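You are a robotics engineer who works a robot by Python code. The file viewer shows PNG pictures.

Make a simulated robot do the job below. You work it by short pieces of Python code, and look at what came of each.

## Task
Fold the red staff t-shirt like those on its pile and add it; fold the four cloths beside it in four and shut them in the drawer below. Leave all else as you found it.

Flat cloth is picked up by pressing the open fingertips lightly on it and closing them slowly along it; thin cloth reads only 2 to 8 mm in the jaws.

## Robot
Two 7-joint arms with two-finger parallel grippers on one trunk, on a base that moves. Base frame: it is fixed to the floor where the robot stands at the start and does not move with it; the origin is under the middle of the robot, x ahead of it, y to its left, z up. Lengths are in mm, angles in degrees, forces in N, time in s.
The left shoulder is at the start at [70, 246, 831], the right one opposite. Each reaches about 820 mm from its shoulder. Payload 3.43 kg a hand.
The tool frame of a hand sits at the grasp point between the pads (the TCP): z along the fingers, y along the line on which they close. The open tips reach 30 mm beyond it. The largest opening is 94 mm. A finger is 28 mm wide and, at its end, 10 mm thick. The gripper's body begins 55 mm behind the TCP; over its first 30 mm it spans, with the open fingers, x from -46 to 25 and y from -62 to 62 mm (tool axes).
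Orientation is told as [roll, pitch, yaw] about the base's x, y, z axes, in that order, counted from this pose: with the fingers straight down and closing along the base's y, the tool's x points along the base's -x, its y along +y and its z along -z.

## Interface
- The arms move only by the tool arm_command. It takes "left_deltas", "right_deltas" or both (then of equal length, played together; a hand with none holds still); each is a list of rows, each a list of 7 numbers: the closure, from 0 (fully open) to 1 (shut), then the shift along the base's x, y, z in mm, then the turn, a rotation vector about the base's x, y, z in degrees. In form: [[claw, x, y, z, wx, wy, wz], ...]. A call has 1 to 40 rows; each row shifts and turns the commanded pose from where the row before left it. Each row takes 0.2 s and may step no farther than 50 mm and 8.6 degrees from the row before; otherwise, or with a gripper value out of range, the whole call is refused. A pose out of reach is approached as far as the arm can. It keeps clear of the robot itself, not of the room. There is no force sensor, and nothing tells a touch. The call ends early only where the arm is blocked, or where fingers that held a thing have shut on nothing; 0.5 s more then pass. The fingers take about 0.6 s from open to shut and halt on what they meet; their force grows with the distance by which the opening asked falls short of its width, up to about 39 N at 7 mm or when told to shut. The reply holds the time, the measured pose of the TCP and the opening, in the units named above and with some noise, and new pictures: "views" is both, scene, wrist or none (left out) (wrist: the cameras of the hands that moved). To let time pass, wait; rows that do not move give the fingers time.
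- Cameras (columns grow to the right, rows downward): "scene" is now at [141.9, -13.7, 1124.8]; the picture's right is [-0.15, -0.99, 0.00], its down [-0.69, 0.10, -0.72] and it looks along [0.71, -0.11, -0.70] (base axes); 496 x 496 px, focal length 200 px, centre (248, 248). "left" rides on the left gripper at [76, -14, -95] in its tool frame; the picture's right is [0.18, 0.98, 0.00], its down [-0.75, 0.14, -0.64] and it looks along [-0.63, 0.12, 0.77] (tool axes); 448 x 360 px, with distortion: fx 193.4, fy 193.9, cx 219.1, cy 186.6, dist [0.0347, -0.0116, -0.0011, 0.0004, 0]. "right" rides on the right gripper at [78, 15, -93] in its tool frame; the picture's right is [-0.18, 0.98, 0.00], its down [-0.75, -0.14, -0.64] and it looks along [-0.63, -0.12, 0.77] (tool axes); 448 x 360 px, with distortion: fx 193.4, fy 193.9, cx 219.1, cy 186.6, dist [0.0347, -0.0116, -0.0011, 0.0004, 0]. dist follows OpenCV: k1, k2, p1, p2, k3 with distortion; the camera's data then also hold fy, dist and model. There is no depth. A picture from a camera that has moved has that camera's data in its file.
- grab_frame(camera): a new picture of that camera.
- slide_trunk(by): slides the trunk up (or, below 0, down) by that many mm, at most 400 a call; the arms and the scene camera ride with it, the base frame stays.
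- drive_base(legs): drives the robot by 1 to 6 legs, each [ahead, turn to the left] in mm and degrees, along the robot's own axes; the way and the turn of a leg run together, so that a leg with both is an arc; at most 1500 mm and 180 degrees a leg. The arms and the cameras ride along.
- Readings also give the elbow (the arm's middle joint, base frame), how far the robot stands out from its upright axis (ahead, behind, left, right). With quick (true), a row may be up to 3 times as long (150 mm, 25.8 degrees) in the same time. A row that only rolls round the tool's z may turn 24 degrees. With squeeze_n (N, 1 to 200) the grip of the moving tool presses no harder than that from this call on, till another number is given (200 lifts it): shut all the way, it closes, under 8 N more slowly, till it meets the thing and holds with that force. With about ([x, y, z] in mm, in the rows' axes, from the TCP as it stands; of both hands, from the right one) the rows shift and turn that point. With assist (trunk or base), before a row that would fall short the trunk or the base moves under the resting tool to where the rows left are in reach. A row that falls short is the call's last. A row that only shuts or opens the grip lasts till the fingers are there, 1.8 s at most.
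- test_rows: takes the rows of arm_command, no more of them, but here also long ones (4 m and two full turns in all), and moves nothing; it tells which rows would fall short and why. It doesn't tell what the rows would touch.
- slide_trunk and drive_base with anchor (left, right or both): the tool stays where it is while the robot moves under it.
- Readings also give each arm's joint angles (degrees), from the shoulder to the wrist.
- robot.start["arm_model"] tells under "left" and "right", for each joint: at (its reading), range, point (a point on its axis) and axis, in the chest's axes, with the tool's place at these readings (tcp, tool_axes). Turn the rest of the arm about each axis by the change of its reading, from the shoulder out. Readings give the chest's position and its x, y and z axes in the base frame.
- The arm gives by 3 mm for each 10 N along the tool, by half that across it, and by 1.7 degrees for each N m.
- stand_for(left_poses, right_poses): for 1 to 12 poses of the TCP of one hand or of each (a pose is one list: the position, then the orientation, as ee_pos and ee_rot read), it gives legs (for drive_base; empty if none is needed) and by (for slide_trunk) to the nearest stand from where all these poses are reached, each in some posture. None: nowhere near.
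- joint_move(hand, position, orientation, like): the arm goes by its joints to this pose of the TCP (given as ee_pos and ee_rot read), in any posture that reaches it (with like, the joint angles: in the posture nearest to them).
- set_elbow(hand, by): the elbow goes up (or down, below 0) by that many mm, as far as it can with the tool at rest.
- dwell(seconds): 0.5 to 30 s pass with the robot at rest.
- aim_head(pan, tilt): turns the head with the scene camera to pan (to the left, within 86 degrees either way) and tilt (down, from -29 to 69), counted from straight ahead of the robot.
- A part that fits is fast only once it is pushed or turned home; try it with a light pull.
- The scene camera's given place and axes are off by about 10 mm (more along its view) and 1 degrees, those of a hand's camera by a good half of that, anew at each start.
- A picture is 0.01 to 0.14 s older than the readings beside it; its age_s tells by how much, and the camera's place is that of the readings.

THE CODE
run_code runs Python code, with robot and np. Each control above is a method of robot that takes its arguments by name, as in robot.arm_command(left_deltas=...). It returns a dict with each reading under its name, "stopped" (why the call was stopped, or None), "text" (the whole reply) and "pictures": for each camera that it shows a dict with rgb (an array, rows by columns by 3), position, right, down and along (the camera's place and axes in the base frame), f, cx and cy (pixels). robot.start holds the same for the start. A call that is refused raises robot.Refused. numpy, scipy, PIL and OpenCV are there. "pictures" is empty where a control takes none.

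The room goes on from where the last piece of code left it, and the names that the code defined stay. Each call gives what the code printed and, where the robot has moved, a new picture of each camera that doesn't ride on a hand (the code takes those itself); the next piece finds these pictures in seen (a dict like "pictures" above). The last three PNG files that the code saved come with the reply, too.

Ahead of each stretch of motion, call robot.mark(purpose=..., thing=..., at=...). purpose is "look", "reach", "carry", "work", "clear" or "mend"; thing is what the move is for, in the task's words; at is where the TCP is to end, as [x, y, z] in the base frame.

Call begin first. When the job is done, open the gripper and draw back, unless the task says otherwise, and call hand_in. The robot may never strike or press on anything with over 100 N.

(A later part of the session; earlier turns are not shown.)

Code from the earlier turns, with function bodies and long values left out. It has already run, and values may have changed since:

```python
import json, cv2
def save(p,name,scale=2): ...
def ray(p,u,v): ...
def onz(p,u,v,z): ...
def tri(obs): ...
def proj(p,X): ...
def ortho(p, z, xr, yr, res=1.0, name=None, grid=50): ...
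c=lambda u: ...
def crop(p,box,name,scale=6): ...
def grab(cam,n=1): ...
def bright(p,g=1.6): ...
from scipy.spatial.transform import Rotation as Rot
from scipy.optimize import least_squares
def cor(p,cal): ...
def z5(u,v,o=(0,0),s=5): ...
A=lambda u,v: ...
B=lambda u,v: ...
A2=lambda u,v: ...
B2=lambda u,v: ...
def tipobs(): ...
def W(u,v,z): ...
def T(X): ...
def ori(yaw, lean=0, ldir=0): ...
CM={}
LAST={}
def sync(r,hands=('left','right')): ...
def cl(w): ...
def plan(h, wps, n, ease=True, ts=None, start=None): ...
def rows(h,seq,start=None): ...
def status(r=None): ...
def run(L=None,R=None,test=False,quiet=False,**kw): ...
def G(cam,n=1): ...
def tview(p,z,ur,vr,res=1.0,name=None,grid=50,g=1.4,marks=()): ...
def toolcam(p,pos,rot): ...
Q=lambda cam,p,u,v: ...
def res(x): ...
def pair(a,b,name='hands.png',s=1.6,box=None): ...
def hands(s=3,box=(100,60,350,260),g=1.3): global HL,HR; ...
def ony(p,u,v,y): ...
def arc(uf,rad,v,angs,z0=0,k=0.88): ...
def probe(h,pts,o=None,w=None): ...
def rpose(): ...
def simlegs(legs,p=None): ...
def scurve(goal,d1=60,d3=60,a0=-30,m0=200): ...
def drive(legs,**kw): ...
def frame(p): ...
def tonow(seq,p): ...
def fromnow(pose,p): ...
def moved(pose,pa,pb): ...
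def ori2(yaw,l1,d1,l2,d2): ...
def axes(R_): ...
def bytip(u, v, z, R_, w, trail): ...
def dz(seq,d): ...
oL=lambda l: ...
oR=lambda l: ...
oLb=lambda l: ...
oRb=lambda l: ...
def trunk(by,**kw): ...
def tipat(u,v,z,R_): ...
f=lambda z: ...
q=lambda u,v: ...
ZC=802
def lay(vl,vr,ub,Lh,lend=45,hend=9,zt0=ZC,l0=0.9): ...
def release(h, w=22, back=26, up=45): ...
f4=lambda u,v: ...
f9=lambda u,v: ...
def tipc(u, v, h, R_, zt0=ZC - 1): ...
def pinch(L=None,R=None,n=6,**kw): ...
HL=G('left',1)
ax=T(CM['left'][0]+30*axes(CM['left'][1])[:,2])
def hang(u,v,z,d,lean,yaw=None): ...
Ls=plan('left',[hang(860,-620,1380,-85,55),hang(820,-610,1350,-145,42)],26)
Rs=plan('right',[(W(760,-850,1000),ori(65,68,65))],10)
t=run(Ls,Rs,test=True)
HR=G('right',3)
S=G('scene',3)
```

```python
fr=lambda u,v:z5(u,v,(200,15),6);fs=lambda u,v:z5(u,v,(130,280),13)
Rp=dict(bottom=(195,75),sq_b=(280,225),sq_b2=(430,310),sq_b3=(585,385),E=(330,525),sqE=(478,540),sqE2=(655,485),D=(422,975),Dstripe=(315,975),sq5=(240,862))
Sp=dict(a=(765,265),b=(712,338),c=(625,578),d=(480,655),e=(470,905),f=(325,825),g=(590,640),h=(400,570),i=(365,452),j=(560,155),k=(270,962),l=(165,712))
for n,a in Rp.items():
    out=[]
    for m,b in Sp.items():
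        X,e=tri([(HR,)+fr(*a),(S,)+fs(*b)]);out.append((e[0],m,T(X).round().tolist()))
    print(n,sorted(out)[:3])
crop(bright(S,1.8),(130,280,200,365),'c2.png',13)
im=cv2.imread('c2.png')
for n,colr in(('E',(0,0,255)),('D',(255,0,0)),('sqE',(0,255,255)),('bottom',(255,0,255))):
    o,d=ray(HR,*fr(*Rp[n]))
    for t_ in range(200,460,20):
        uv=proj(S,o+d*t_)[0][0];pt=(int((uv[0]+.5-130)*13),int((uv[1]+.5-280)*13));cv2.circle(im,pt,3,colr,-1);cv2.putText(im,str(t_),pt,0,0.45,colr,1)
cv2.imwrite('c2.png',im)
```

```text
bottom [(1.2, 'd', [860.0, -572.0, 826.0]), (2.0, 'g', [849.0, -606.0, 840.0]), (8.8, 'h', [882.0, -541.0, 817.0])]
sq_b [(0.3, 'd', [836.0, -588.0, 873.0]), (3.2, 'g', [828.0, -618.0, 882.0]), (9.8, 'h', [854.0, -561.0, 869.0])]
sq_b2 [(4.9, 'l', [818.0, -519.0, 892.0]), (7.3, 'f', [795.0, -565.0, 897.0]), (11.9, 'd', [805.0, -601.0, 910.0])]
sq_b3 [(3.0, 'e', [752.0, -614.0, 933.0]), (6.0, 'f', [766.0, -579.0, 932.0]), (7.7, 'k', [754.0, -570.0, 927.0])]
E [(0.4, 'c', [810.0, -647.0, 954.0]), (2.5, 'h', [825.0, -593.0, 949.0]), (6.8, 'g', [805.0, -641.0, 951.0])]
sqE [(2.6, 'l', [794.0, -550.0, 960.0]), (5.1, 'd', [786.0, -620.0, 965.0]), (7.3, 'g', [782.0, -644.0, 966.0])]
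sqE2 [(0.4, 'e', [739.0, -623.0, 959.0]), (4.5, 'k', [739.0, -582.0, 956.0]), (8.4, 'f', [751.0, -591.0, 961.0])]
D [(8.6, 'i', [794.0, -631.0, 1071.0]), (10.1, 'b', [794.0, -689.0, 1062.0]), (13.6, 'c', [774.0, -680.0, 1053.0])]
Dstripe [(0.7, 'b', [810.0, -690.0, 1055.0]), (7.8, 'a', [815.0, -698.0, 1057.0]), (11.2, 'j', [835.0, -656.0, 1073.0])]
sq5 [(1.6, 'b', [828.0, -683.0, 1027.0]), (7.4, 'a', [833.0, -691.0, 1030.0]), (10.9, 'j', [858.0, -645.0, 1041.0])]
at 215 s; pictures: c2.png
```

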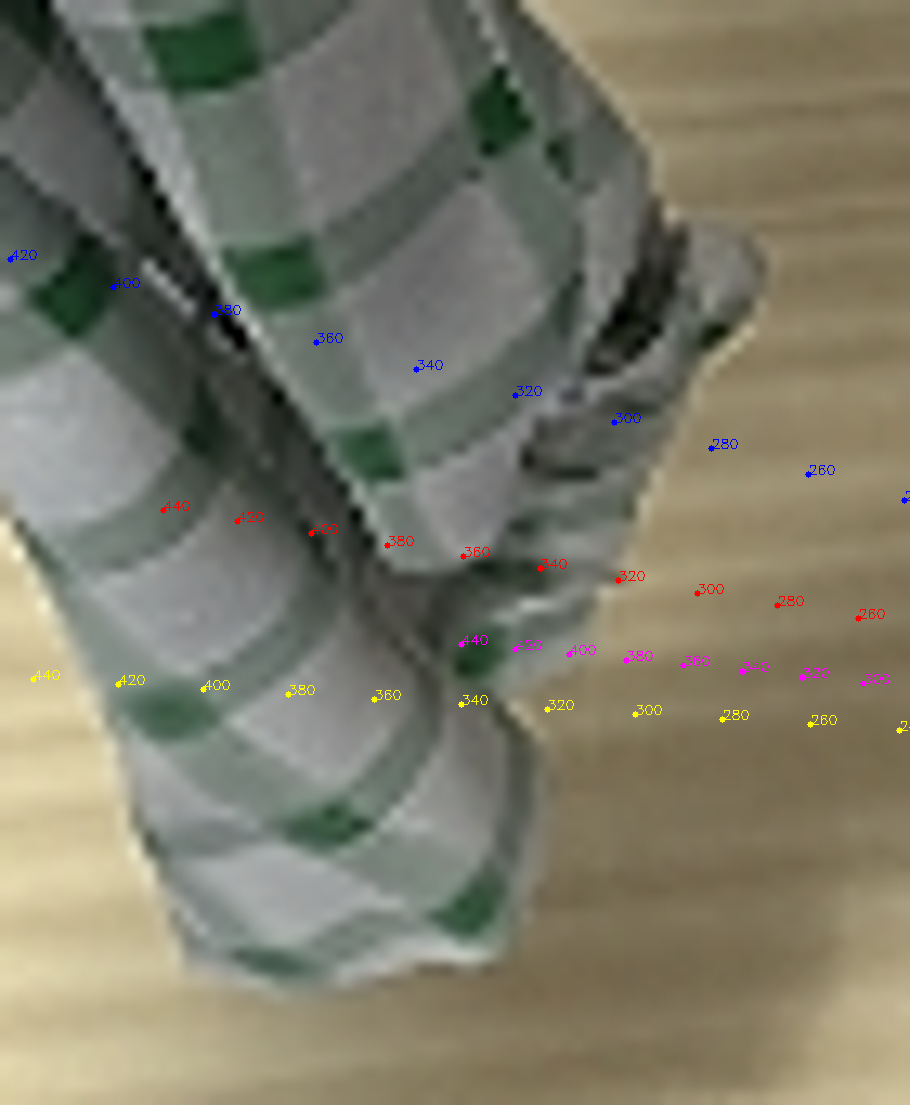

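```python
robot.mark(purpose="reach",thing="green checked cloth: bottom corner",at=W(850,-605,920).round().tolist())
Ls=plan('left',[hang(820,-600,1410,-122,55)],14)
oG=ori(105,66,105)
Rs=plan('right',[(W(872,-720,965),oG,cl(56))],14)
t=run(Ls,Rs,test=True)
if 'every row' in t['text']:
    r=run(Ls,Rs)
    S=G('scene',3)
    HR=G('right',2);save(bright(HR,1.3),'right.png',2.8)
    S=G('scene',2);crop(bright(S,1.8),(110,240,230,370),'c1.png',9)
```

```text
every row is in reach
left T [ 834.3 -575.3 1430.2] err [1.3 3.8 3. ] rot [0.4, -55.2, -112.0] w 2.2 q [153, 32, 24, 62, 79, -150, -34]
right T [ 871.9 -719.3  964.4] err [-0.1  0.7 -0.6] rot [0.4, -66.0, 109.3] w 56.3 q [100, -5, 27, 66, -146, 65, 30]
at 219 s; pictures: scene, right.png, c1.png
```

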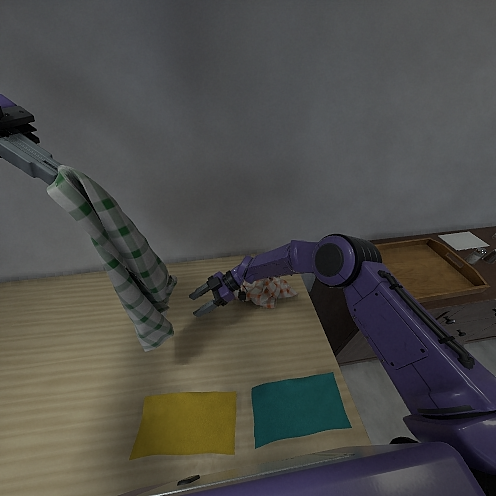

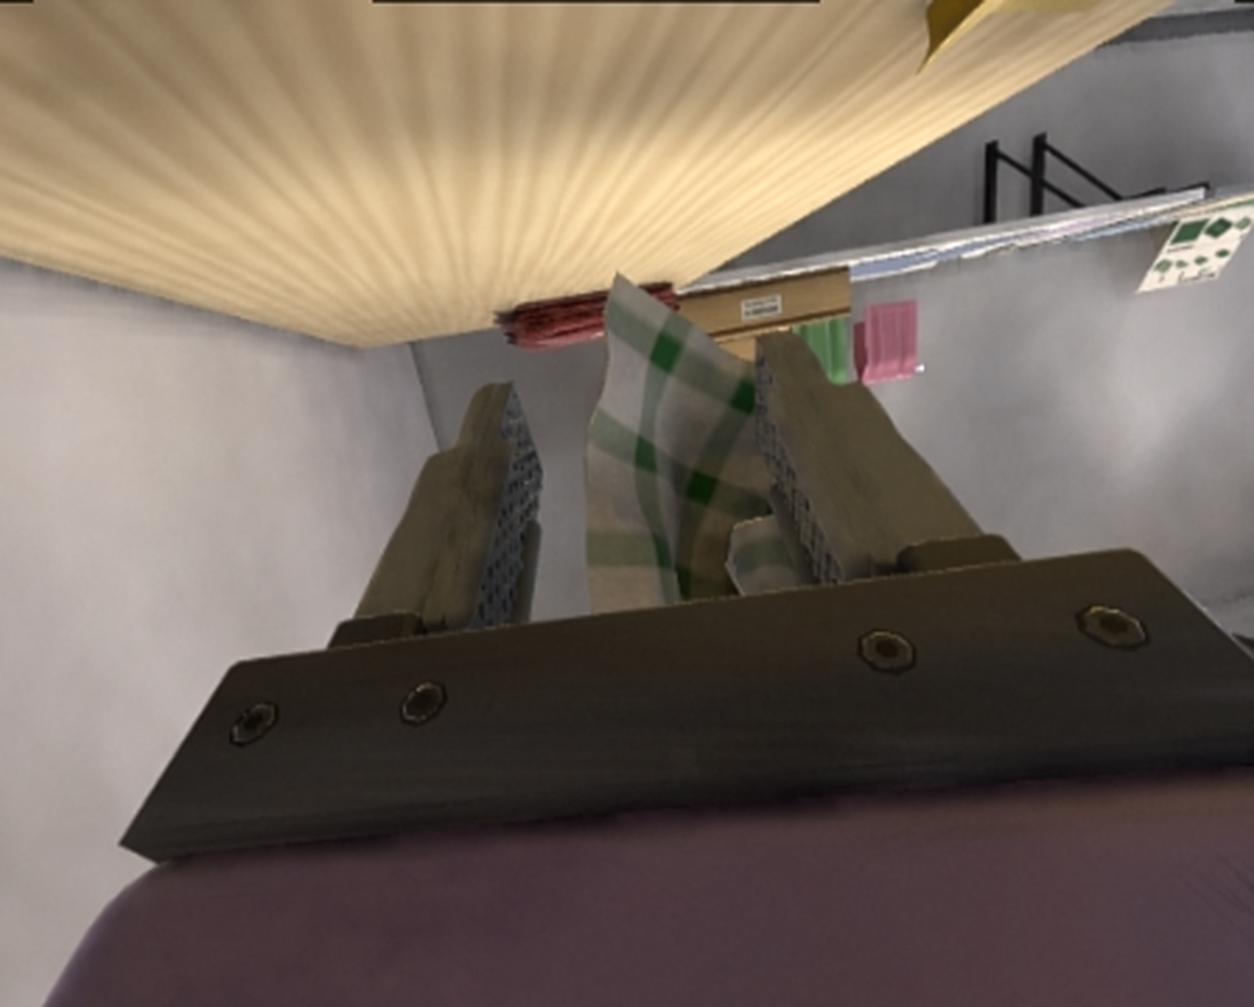

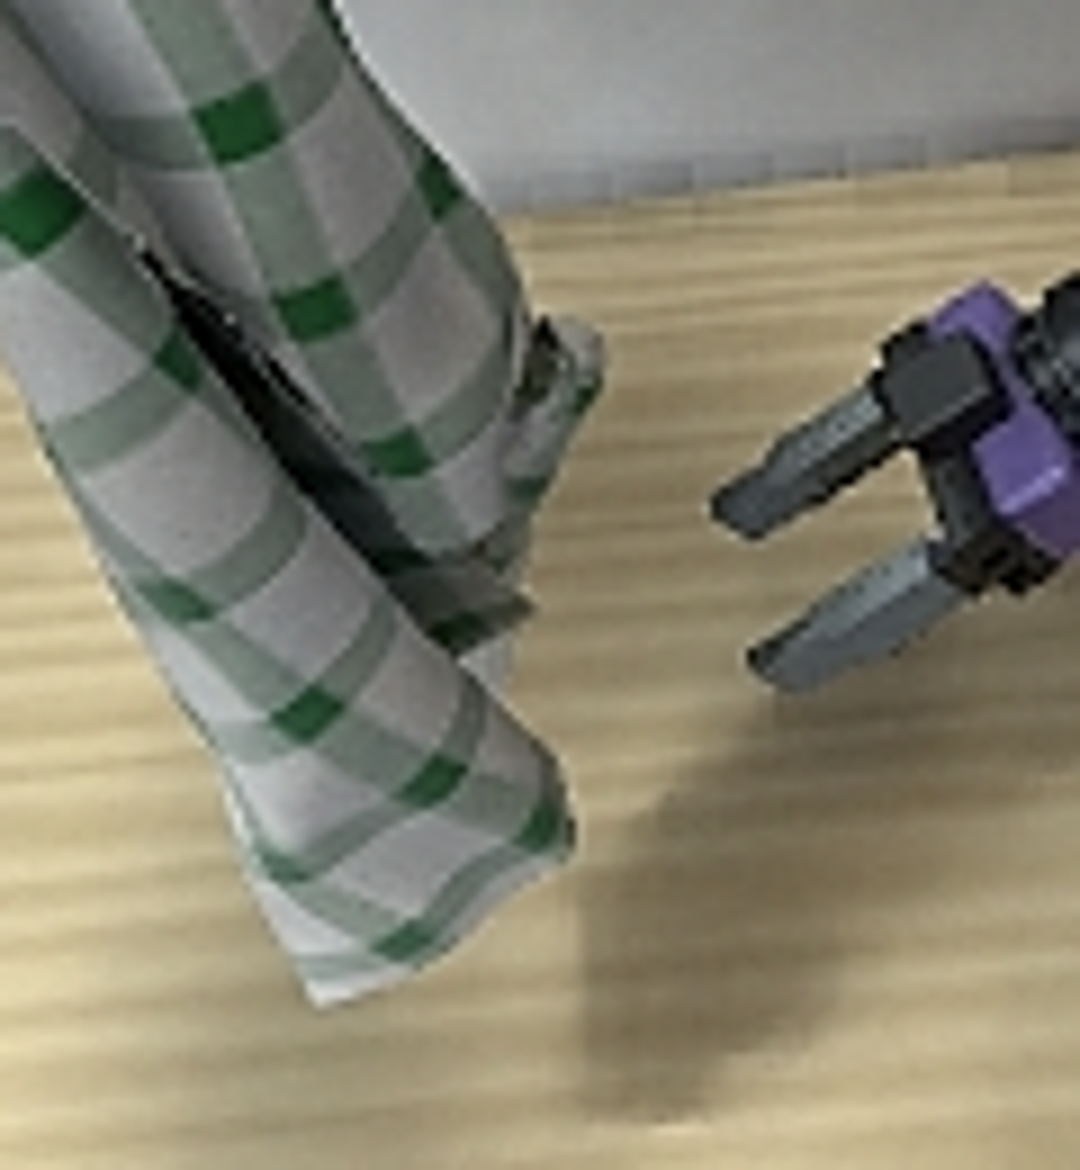

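```python
def epi(pa,pts,pb,box,s,name,ts=range(120,420,20),g=1.8):
    crop(bright(pb,g),box,name,s);im=cv2.imread(name)
    for (n,uv),colr in zip(pts.items(),[(0,0,255),(255,0,0),(0,255,255),(255,0,255),(0,255,0)]):
        o,d=ray(pa,*uv);print(n,colr,[(t_,T(o+d*t_).round().astype(int).tolist()) for t_ in list(ts)[::2]])
        for t_ in ts:
            w=proj(pb,o+d*t_)[0][0];pt=(int((w[0]+.5-box[0])*s),int((w[1]+.5-box[1])*s));cv2.circle(im,pt,3,colr,-1);cv2.putText(im,str(t_),pt,0,0.45,colr,1)
    cv2.imwrite(name,im)
f28=lambda u,v:z5(u,v,s=2.8)
epi(HR,dict(G=f28(618,273),sq=f28(667,350),E=f28(730,530)),S,(140,280,200,360),14,'c1.png')
```

```text
G (0, 0, 255) [(120, [870, -713, 924]), (160, [861, -675, 918]), (200, [852, -636, 912]), (240, [844, -597, 906]), (280, [835, -559, 901]), (320, [826, -520, 895]), (360, [817, -482, 889]), (400, [809, -443, 883])]
sq (255, 0, 0) [(120, [862, -714, 940]), (160, [851, -675, 940]), (200, [840, -637, 939]), (240, [828, -599, 939]), (280, [817, -560, 938]), (320, [806, -522, 938]), (360, [795, -484, 937]), (400, [783, -445, 937])]
E (0, 255, 255) [(120, [856, -722, 979]), (160, [843, -686, 992]), (200, [830, -651, 1004]), (240, [817, -615, 1017]), (280, [803, -580, 1029]), (320, [790, -544, 1042]), (360, [777, -508, 1054]), (400, [764, -473, 1067])]
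at 219 s; pictures: c1.png
```

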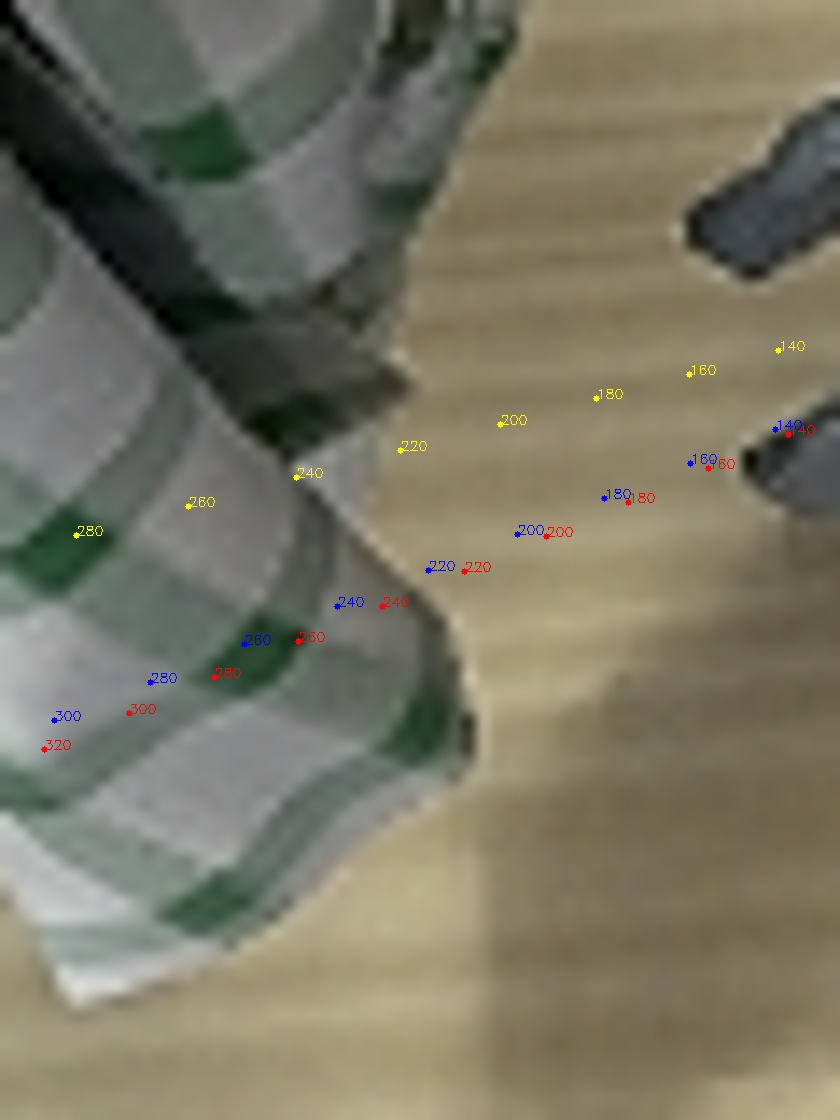

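```python
Rs=plan('right',[(W(852,-660,935),None,cl(64)),(W(833,-588,924),)],10)
t=run(None,Rs,test=True)
if 'every row' in t['text']:
    r=run(None,Rs)
    HR=G('right',1);crop(bright(HR,1.3),(100,40,380,260),'c1.png',4)
```

```text
every row is in reach
left T [ 834.3 -575.2 1430.2] err [1.3 3.9 3. ] rot [0.4, -55.2, -112.0] w 2.2 q [153, 32, 24, 62, 79, -150, -34]
right T [ 832.7 -587.2  923. ] err [-0.3  0.8 -1. ] rot [-0.4, -65.8, 109.8] w 65.3 q [87, -23, 26, 47, -139, 57, 38]
at 221 s; pictures: scene, c1.png
```

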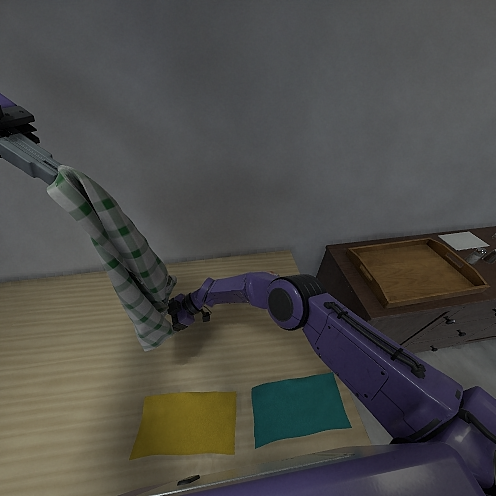

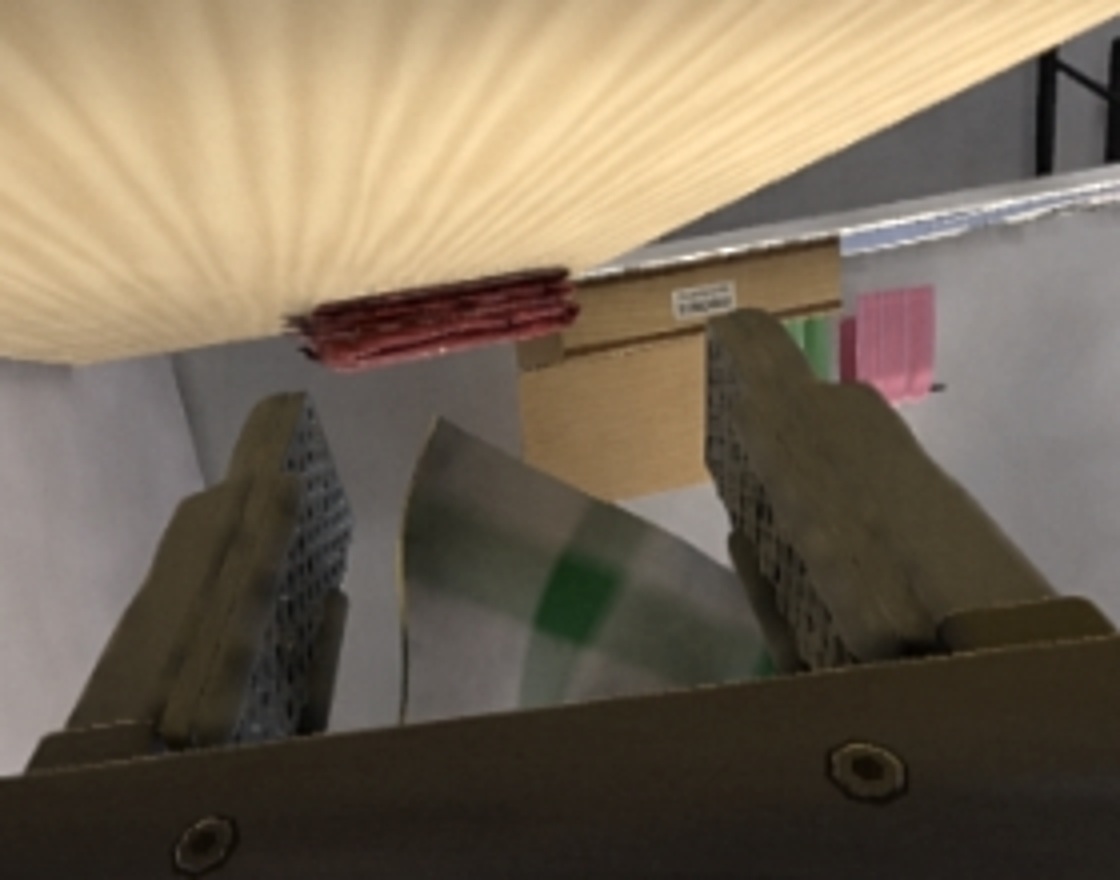

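```python
def meet(p1,p2,p,uv):
    o1=W(*p1);d1=W(*p2)-o1;d1/=np.linalg.norm(d1);o2,d2=ray(p,*uv)
    A_=np.stack([d1,-d2],1);s=np.linalg.lstsq(A_,o2-o1,rcond=None)[0];X=o2+d2*s[1]
    return X,np.linalg.norm(o1+d1*s[0]-X)
def intool(h,X): return (axes(CM[h][1]).T@(X-CM[h][0])).round(1)
f4b=lambda u,v:z5(u,v,(100,40),4)
for a,b,uv in[((870,-713,924),(809,-443,883),(438,415)),((862,-714,940),(783,-445,937),(580,595))]:
    X,e=meet(a,b,HR,f4b(*uv));print(T(X).round(),round(e,1),intool('right',X))
```

```text
[ 843. -593.  906.] 0.5 [19.8 -8.7  0.8]
[ 824. -580.  938.] 1.1 [-17.3   6.8   3.2]
at 221 s; pictures: none, as the robot has not moved
```

```python
r=pinch(None,(0.5,0),n=4)
HR=G('right',1);crop(bright(HR,1.3),(100,40,380,260),'c1.png',4)
```

```text
left T [ 834.2 -575.2 1430.2] err [1.2 3.9 3. ] rot [0.4, -55.2, -112.0] w 2.2 q [153, 32, 24, 62, 79, -150, -34]
right T [ 833.8 -587.   923.2] err [ 0.3  1.  -0.8] rot [-0.2, -65.7, 109.6] w 6.7 q [87, -24, 25, 46, -139, 57, 38]
at 229 s; pictures: scene, c1.png
```

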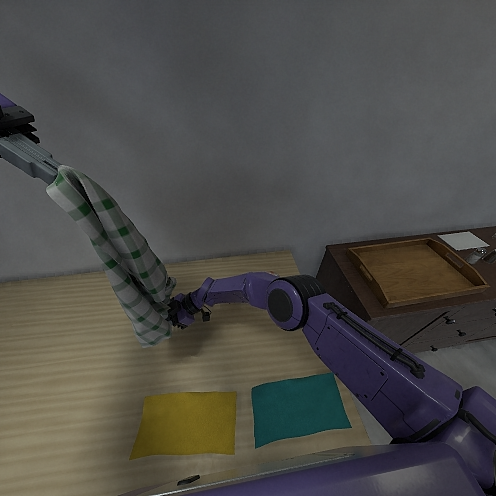

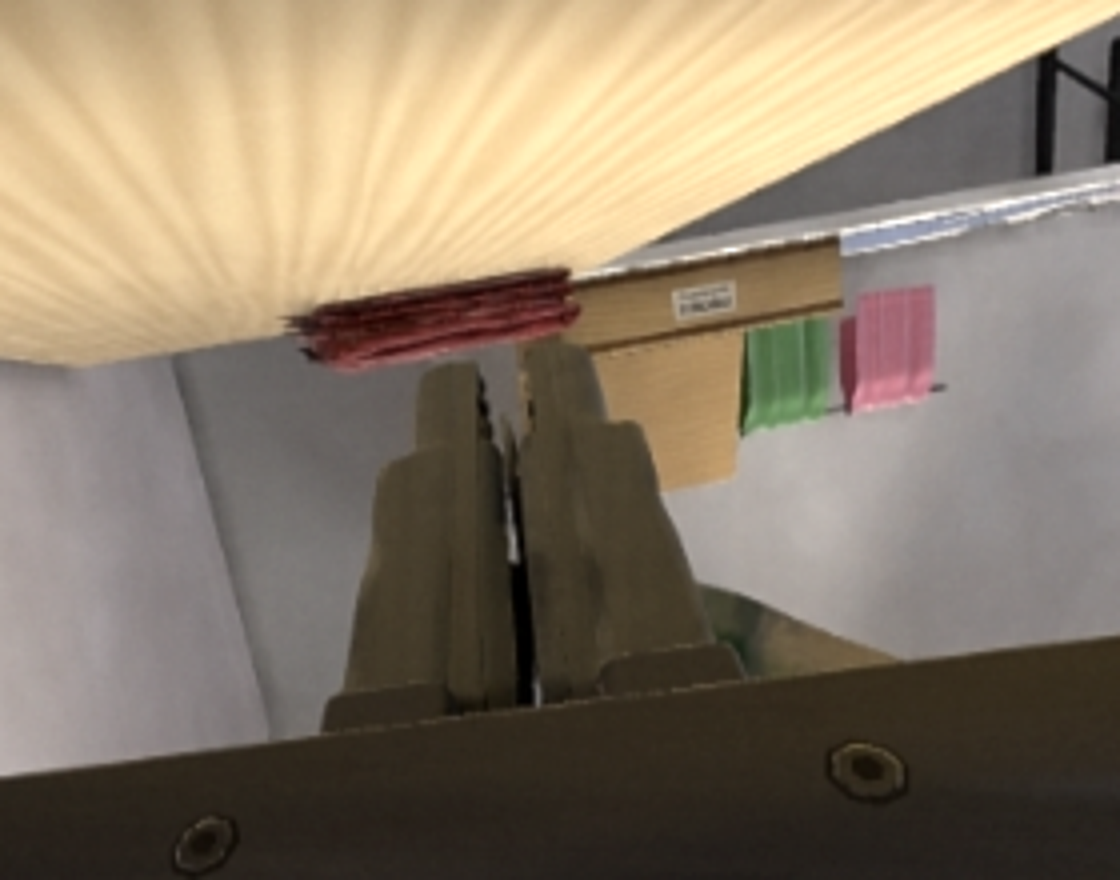

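```python
robot.mark(purpose="work",thing="green checked cloth: shake out and spread",at=W(735,-730,1110).round().tolist())
Lw=[];Rw=[]
for k in (0.25,0.5,0.75,1.0):
    ph=np.radians(90*k);c=np.array([826,-592,1171.])*(1-k)+np.array([735,-490,1110.])*k;rad=240-4*np.sin(np.pi*k)
    d=np.array([0,np.sin(ph),np.cos(ph)])*rad
    Lw.append(hang(*(c+d),-122+32*k,55-25*k))
    Rw.append((W(*(c-d)),ori(105-15*k,66-56*k,105-15*k)))
Ls=plan('left',Lw,26,ts=np.array([1,2,3,4.]));Rs=plan('right',Rw,26,ts=np.array([1,2,3,4.]))
t=run(Ls,Rs,test=True)
if 'every row' in t['text']:
    r=run(Ls,Rs)
    hands(s=1.6,box=None)
    S=G('scene',2);crop(bright(S,1.7),(0,220,300,460),'c1.png',4)
```

```text
right hand would fall short: row 17, 19, 20, 21, 22, 23, 24, 25, 26 (row 17: the arm would meet the robot's body; short by 5.0 mm and 1.0 degrees; another posture of the arm reaches the last pose; with assist the robot looks for a place from which the rows are in reach)
at 229 s; pictures: scene
```

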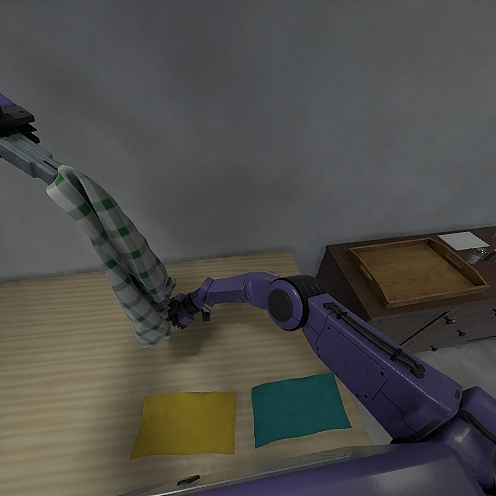

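```python
def stretch(uc,vc,zc,rl,ll=30,n=26,dl=-90,dr=90):
    Lw=[];Rw=[]
    for k in (0.25,0.5,0.75,1.0):
        ph=np.radians(90*k);c=np.array([826,-592,1171.])*(1-k)+np.array([uc,vc,zc])*k;rad=240-4*np.sin(np.pi*k)
        d=np.array([0,np.sin(ph),np.cos(ph)])*rad
        Lw.append(hang(*(c+d),-122+(122+dl)*k,55+(ll-55)*k))
        Rw.append((W(*(c-d)),ori(105+(dr-105)*k,66+(rl-66)*k,105+(dr-105)*k)))
    return plan('left',Lw,n,ts=np.array([1,2,3,4.])),plan('right',Rw,n,ts=np.array([1,2,3,4.]))
for a in[(735,-490,1110,45),(800,-490,1110,10),(800,-490,1110,35),(735,-540,1110,30),(850,-500,1110,15)]:
    print(a);Ls,Rs=stretch(*a);t=run(Ls,Rs,test=True)
print(LAST['right_elbow'],T(LAST['right_elbow']))
```

```text
(735, -490, 1110, 45)
every row is in reach
(800, -490, 1110, 10)
right hand would fall short: row 18, 19, 20, 21, 22, 23, 24, 25, 26 (row 18: the arm would meet the robot's body; short by 13.0 mm and 3.0 degrees; another posture of the arm reaches the last pose; with assist the robot looks for a place from which the rows are in reach)
(800, -490, 1110, 35)
every row is in reach
(735, -540, 1110, 30)
every row is in reach
(850, -500, 1110, 15)
right hand would fall short: row 19, 20, 21, 22, 23, 24, 25, 26 (row 19: the arm would meet the robot's body; short by 12.0 mm and 2.0 degrees; another posture of the arm reaches the last pose; with assist the robot looks for a place from which the rows are in reach)
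[764.0, -883.0, 1211.0] [ 692.36546144 -940.22075482 1211.        ]
at 229 s; pictures: scene
```

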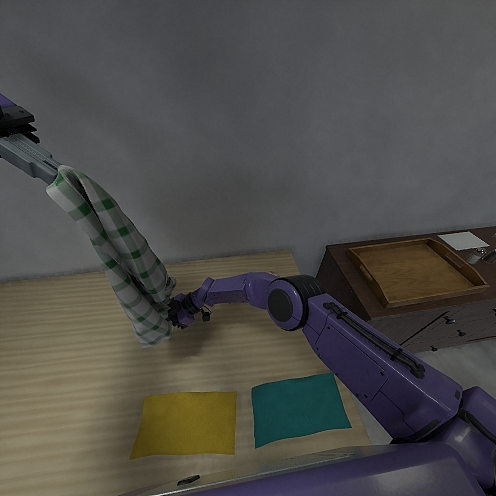

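```python
Ls,Rs=stretch(745,-490,1120,42)
t=run(Ls,Rs,test=True)
if 'every row' in t['text']:
    r=run(Ls,Rs)
    hands(s=1.6,box=None)
    S=G('scene',2);crop(bright(S,1.7),(0,220,300,460),'c1.png',4)
```

```text
every row is in reach
left T [ 746.6 -230.9 1148.4] err [1.6 4.1 2.4] rot [3.0, -30.6, -81.4] w 2.2 q [148, 99, 52, 75, -14, -143, -41]
right T [ 745.2 -729.3 1118.7] err [ 0.2  0.7 -1.3] rot [0.0, -42.0, 94.6] w 6.7 q [156, -7, 35, 118, -124, 34, 58]
at 235 s; pictures: scene, hands.png, c1.png
```

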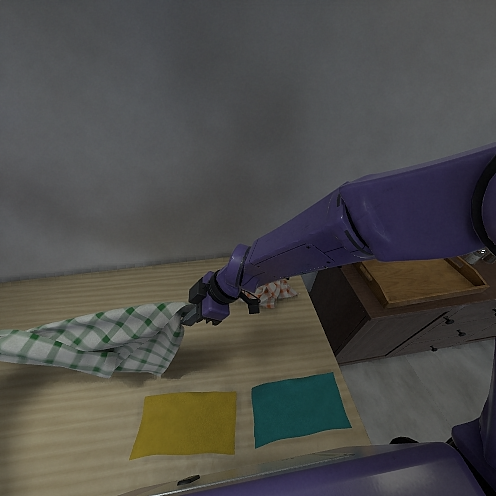

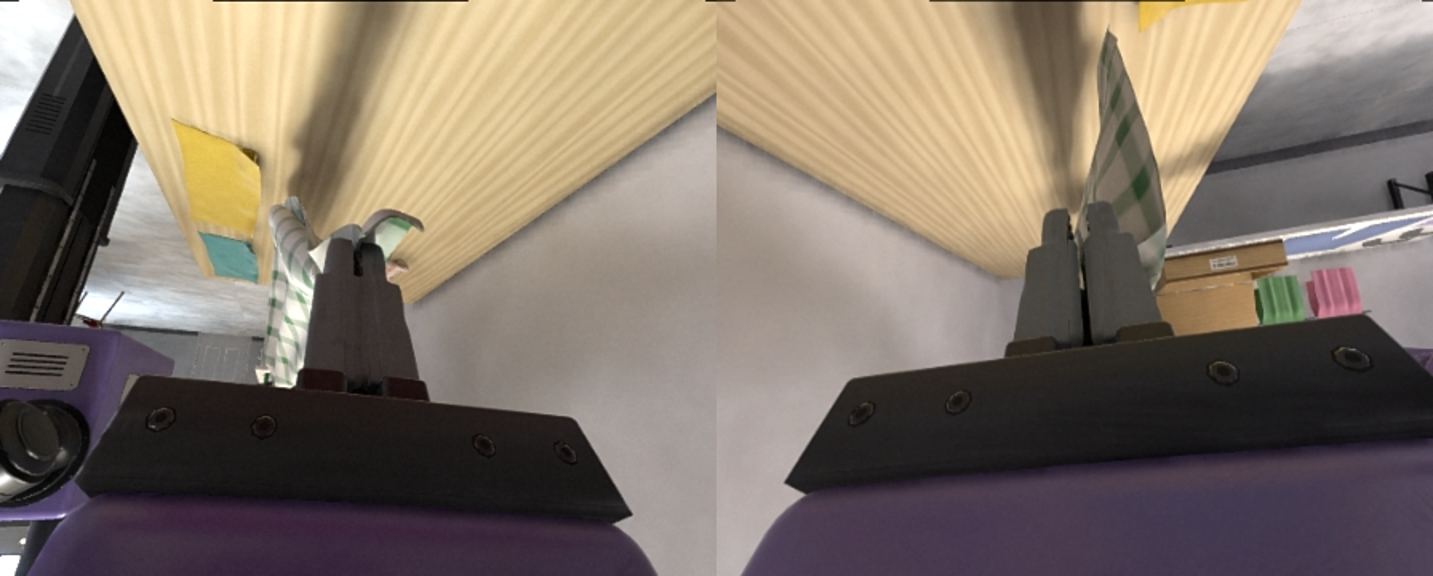

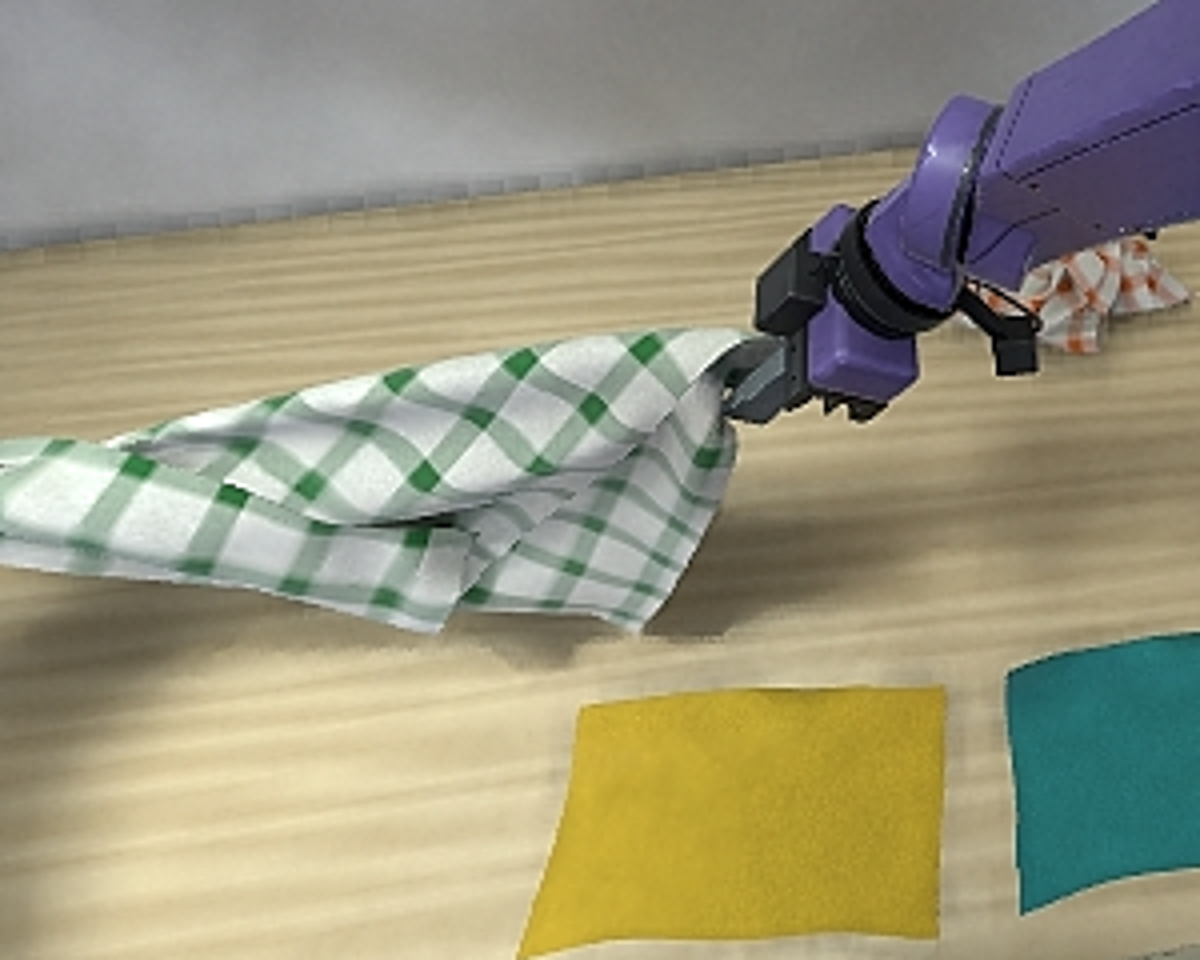

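```python
X,e=tri([(HR,)+z5(1110-717,32,s=1.6),(S,)+z5(640,632,(0,220),4)]);print('E',T(X).round(),e)
zE=T(X)[2];drop=1120-zE
path=[(752,1120-(zE-812)),(800,ZC+drop-25),(875,ZC+0.62*drop),(935,ZC+0.33*drop),(975,ZC+50)]
Rw=[(W(u,-729+20*k,z),ori(90,42-17*k,90)) for (u,z),k in zip(path,(0.1,0.3,0.6,0.85,1))]
Lw=[]
for (u,z),k in zip(path,(0.1,0.3,0.6,0.85,1)):
    R_=ori2(-90,26*k,15,30*(1-k),-90);Lw.append((W(u,-250+20*k,z-10*k)-30*axes(R_)[:,2],R_))
Ls=plan('left',Lw,20);Rs=plan('right',Rw,20)
t=run(Ls,Rs,test=True)
if 'every row' in t['text']:
    r=run(Ls,Rs)
    hands(s=1.6,box=None)
    S=G('scene',2);tview(S,ZC+3,(480,1100),(-900,-150),0.65,'o1.png',50,g=1.6)
```

```text
E [ 699. -584.  868.] [2.6, 2.6]
right hand would fall short: row 16, 17, 18, 19, 20 (row 16: joint 2, 5 at its end (1 is at the shoulder); short by 19.0 mm and 1.0 degrees; the last pose is in reach with the trunk moved by -100.0 mm; with assist the robot looks for a place from which the rows are in reach)
at 235 s; pictures: scene
```

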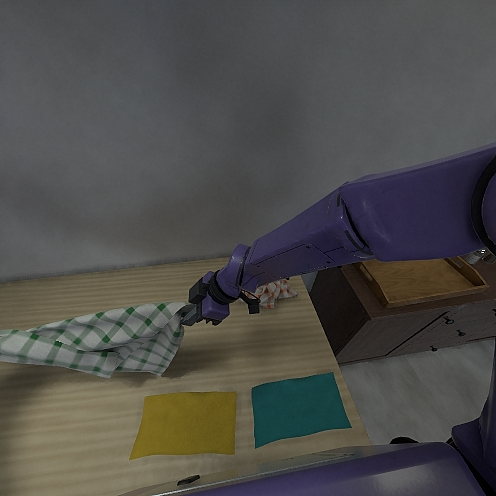

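```python
AM=robot.start['arm_model']
def fk(h,q):
    m=AM[h];Rm=np.eye(3);t=np.zeros(3);pts=[];axs=[]
    for i in range(7):
        a=np.array(m['axis'][i]);p=np.array(m['point'][i]);pts.append(Rm@p+t);axs.append(Rm@a)
        Ri=Rot.from_rotvec(a/np.linalg.norm(a)*np.radians(q[i]-m['at'][i])).as_matrix()
        t=Rm@(p-Ri@p)+t;Rm=Rm@Ri
    C=np.array(LAST['chest axes']).T;c=np.array(LAST['chest position'])
    return C@(Rm@np.array(m['tcp'])+t)+c,C@Rm@np.array(m['tool_axes']).T,[C@p+c for p in pts],[C@a for a in axs]
p_,M_,pts,axs=fk('right',LAST['right_joint angles']);print(p_.round(),LAST['right_ee_pos'],np.abs(M_-axes(CM['right'][1])).max().round(3),pts[3].round(),LAST['right_elbow'])
def ik(h,p,R_,q0,fix=None,w=0.02):
    lo,hi=np.array(AM[h]['range']).T;M=axes(R_)
    def f(q):
        a,B,_,_=fk(h,q);r=np.r_[a-p,200*Rot.from_matrix(B@M.T).as_rotvec(),w*(q-q0)]
        if fix is not None: r=np.r_[r,5*(q[fix[0]]-fix[1])]
        return r
    s=least_squares(f,np.clip(q0,lo+.1,hi-.1),bounds=(lo,hi));return s.x,np.linalg.norm(s.fun[:6])
q0=np.array(LAST['right_joint angles'])
for q3 in range(0,131,12):
    q,e=ik('right',CM['right'][0],CM['right'][1],q0,fix=(2,q3));q0=q if e<2 else q0
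    _,_,pts,axs=fk('right',q);d=T(pts[5]-pts[3]);d/=np.linalg.norm(d)
    print(q3,q.round(),round(e,1),'elbow',T(pts[3]).round(),'forearm',d.round(2))
print(T(axes(CM['right'][1])[:,2]).round(2))
```

```text
[ 800. -669. 1119.] [800.1, -668.6, 1118.7] 0.001 [ 651. -967. 1501.] [651.0, -967.0, 1501.0]
0 [ 155.  -23.   13.  112. -120.   76.   30.] 69.6 elbow [ 570. -947. 1479.] forearm [ 0.7   0.08 -0.71]
12 [ 160.  -23.   19.  115. -116.   67.   37.] 40.3 elbow [ 551. -944. 1488.] forearm [ 0.69  0.15 -0.71]
24 [ 164.  -23.   26.  117. -113.   57.   43.] 10.7 elbow [ 530. -941. 1496.] forearm [ 0.67  0.22 -0.71]
36 [ 154.   -4.   36.  118. -128.   31.   62.] 0.0 elbow [  581. -1028.  1499.] forearm [ 0.49  0.51 -0.71]
48 [ 142.   10.   46.  119. -164.   16.   96.] 9.4 elbow [  628. -1095.  1466.] forearm [ 0.33  0.71 -0.62]
60 [ 133.   16.   51.  122. -164.    6.   95.] 41.1 elbow [  654. -1126.  1432.] forearm [ 0.21  0.79 -0.57]
72 [112.  28.  72. 118. -60. -38.   1.] 0.0 elbow [  687. -1178.  1342.] forearm [ 0.17  0.96 -0.24]
84 [ 98.  30.  84. 118. -68. -50.   8.] 0.0 elbow [  695. -1188.  1287.] forearm [ 0.15  0.99 -0.08]
96 [ 85.  30.  96. 118. -72. -62.  13.] 0.0 elbow [  697. -1188.  1233.] forearm [0.14 0.99 0.09]
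108 [ 72.  28. 108. 118. -76. -75.  16.] 0.0 elbow [  692. -1178.  1177.] forearm [0.16 0.96 0.25]
120 [ 59.  22. 120. 118. -78. -89.  19.] 0.0 elbow [  678. -1154.  1120.] forearm [0.2  0.88 0.42]
[ 0.    0.67 -0.74]
at 235 s; pictures: none, as the robot has not moved
```

```python
drop=252
path=[(765,1065),(812,ZC+drop-25),(880,ZC+0.62*drop),(935,ZC+0.35*drop),(965,ZC+62)]
ks=(0.1,0.3,0.6,0.85,1)
Lw=[]
for (u,z),k in zip(path,ks):
    R_=ori2(-90,26*k,15,30*(1-k),-90);Lw.append((W(u,-250+20*k,z-10*k)-30*axes(R_)[:,2],R_))
Ls=plan('left',Lw,22)
best=None
for dd,ll in[(90,45),(70,55),(60,55),(50,55),(60,65),(45,62),(75,66)]:
    os_=[ori(90+(dd-90)*.6,42+(ll-42)*.6,90+(dd-90)*.6),ori(dd,ll,dd),ori(dd,ll-8,dd),ori(dd,ll-18,dd),ori(dd,ll-25,dd)] if dd!=90 else [ori(90,45,90)]*5
    Rs=plan('right',[(W(u,-729+20*k,z),o) for (u,z),k,o in zip(path,ks,os_)],22)
    Rx=plan('right',[(W(900,-720,930),),(W(740,-570,835),ori(90))],8,start=Rs[-1])
    print(dd,ll);t=run(Ls,Rs+Rx,test=True)
```

```text
90 45
right hand would fall short: row 22, 26, 27, 28, 29, 30 (row 22: joint 2 at its end (1 is at the shoulder); short by 3.0 mm and 0.0 degrees; no clear posture reaches the last pose from here; it does with the tool turned by [30.0, 2.0, 0.0] degrees about the base axes; with assist the robot looks for a place from which the rows are in reach)
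70 55
right hand would fall short: row 22, 26, 27, 28, 29, 30 (row 22: joint 2, 5 at its end (1 is at the shoulder); short by 7.0 mm and 1.0 degrees; no clear posture reaches the last pose from here; it does with the tool turned by [30.0, 2.0, 0.0] degrees about the base axes; with assist the robot looks for a place from which the rows are in reach)
60 55
right hand would fall short: row 29, 30 (row 29: the arm would meet the robot's body; short by 33.0 mm and 4.0 degrees; no clear posture reaches the last pose from here; it does with the tool turned by [30.0, 2.0, 0.0] degrees about the base axes; with assist the robot looks for a place from which the rows are in reach)
50 55
right hand would fall short: row 29, 30 (row 29: the arm would meet the robot's body; short by 31.0 mm and 5.0 degrees; no clear posture reaches the last pose from here; it does with the tool turned by [30.0, 2.0, 0.0] degrees about the base axes; with assist the robot looks for a place from which the rows are in reach)
60 65
right hand would fall short: row 29, 30 (row 29: the arm would meet the robot's body; short by 28.0 mm and 4.0 degrees; no clear posture reaches the last pose from here; it does with the tool turned by [30.0, 2.0, 0.0] degrees about the base axes; with assist the robot looks for a place from which the rows are in reach)
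45 62
right hand would fall short: row 29, 30 (row 29: the arm would meet the robot's body; short by 29.0 mm and 5.0 degrees; no clear posture reaches the last pose from here; it does with the tool turned by [30.0, 2.0, 0.0] degrees about the base axes; with assist the robot looks for a place from which the rows are in reach)
75 66
right hand would fall short: row 27, 28, 29, 30 (row 27: the arm would meet the robot's body; short by 50.0 mm and 10.0 degrees; no clear posture reaches the last pose from here; it does with the tool turned by [30.0, 2.0, 0.0] degrees about the base axes; with assist the robot looks for a place from which the rows are in reach)
at 235 s; pictures: scene
```

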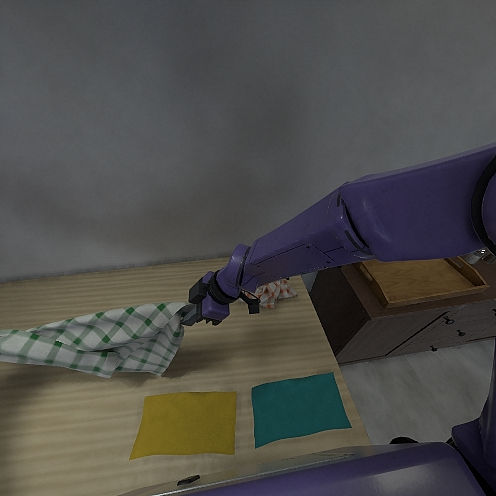

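```python
Lw=[]
for (u,z),k in zip(path,ks):
    R_=ori2(-90,24*k,15,30*(1-k),-90);Lw.append((W(u,-250-25*min(1,5*k),z-10*k)-30*axes(R_)[:,2],R_))
Ls=plan('left',Lw,22)
dd,ll=60,55
os_=[ori(90+(dd-90)*.6,42+(ll-42)*.6,90+(dd-90)*.6),ori(dd,ll,dd),ori(dd,ll-10,dd),ori(dd+5,ll-22,dd),ori(dd+10,ll-32,dd)]
Rs=plan('right',[(W(u,-729-25*min(1,5*k),z),o) for (u,z),k,o in zip(path,ks,os_)],22)
Rx=plan('right',[(W(900,-740,930),),(W(745,-625,835),ori(90,24,90))],8,start=Rs[-1])
t=run(Ls,Rs+Rx,test=True)
if 'every row' in t['text']:
    r=run(Ls,Rs)
    hands(s=1.6,box=None)
    S=G('scene',2);tview(S,ZC+3,(480,1100),(-900,-150),0.65,'o1.png',50,g=1.6)
```

```text
every row is in reach
left T [ 954.3 -274.1  884.3] err [1.1 4.  2.9] rot [28.4, 4.3, -81.2] w 2.2 q [105, 54, 22, 69, -55, -20, -81]
right T [ 965.3 -753.2  862.6] err [ 0.3  0.8 -1.4] rot [-4.3, -22.7, 75.5] w 6.7 q [84, -5, 52, 49, -50, -42, -15]
at 241 s; pictures: scene, hands.png, o1.png
```

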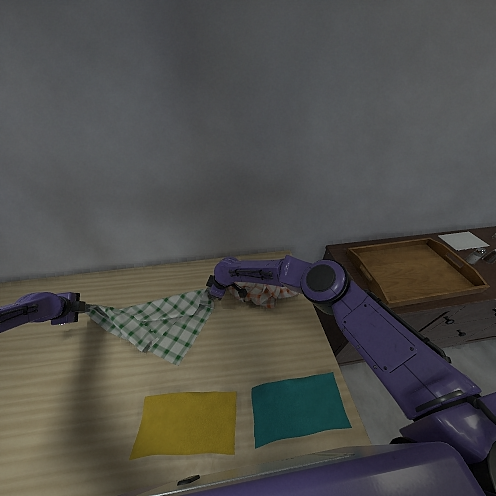

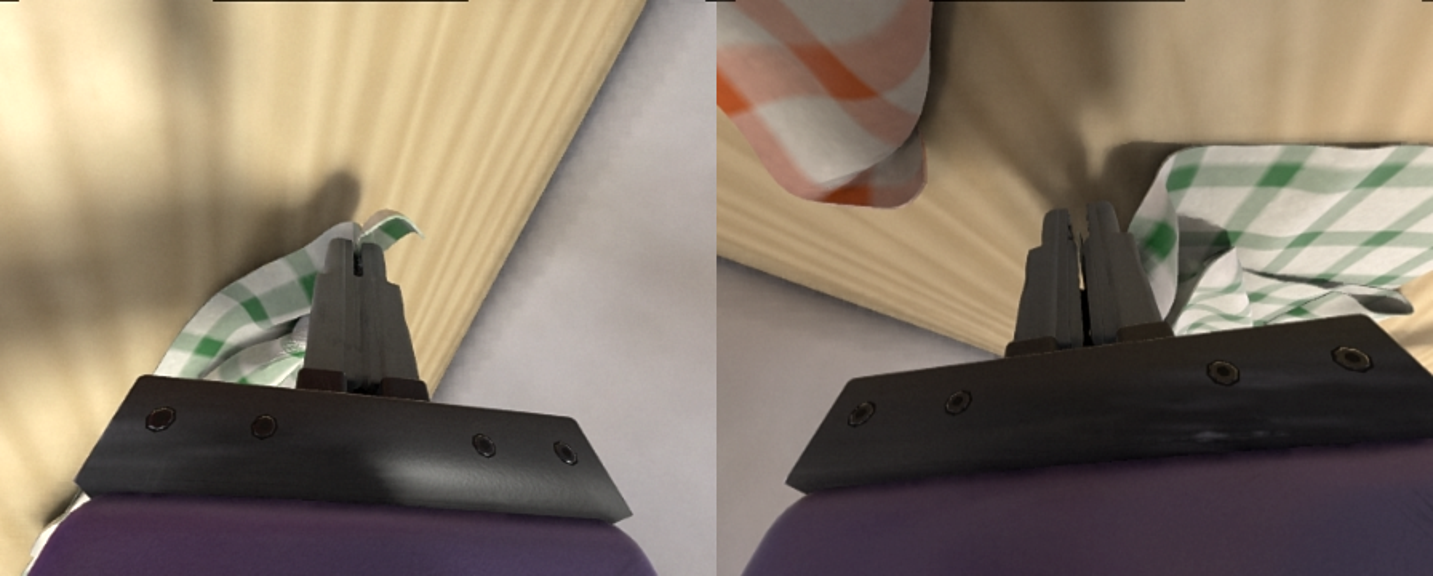

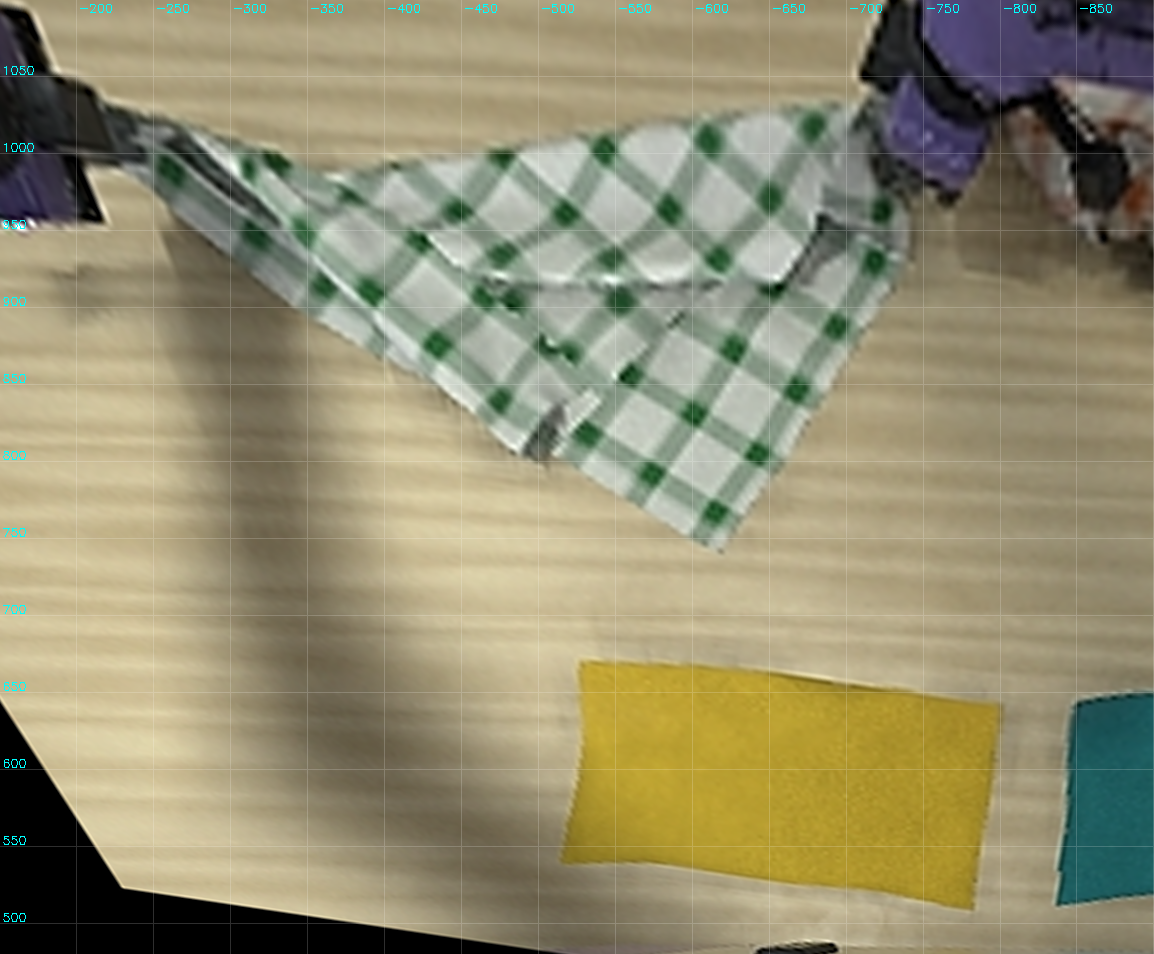

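```python
robot.mark(purpose="reach",thing="green checked cloth: corner next to the held one",at=W(772,-622,833).round().tolist())
oE=ori(57,25,57)
Rs=plan('right',[(W(966,-757,868),None,cl(40)),(W(955,-775,915),None,cl(46)),(W(850,-720,925),ori(62,25,62)),(tipc(778.5,-613.5,35,oE),oE)],17,ts=np.array([3,6,11,17.]),ease=False)
t=run(None,Rs,test=True)
if 'every row' in t['text']:
    r=run(None,Rs)
    HR=G('right',1);save(bright(HR,1.2),'right.png',2.4)
    tview(HR,ZC+1,(680,880),(-720,-520),0.25,'o1.png',50,g=1.2,marks=[(778.5,-613.5)])
```

```text
every row is in reach
left T [ 954.4 -274.4  884.3] err [1.2 3.7 2.9] rot [28.4, 4.3, -81.2] w 2.2 q [106, 54, 22, 69, -55, -20, -81]
right T [ 771.4 -622.7  867.3] err [-0.2  1.4 -0.5] rot [0.0, -24.7, 61.9] w 46.7 q [77, -9, 67, 78, -103, -55, 59]
at 245 s; pictures: scene, right.png, o1.png
```

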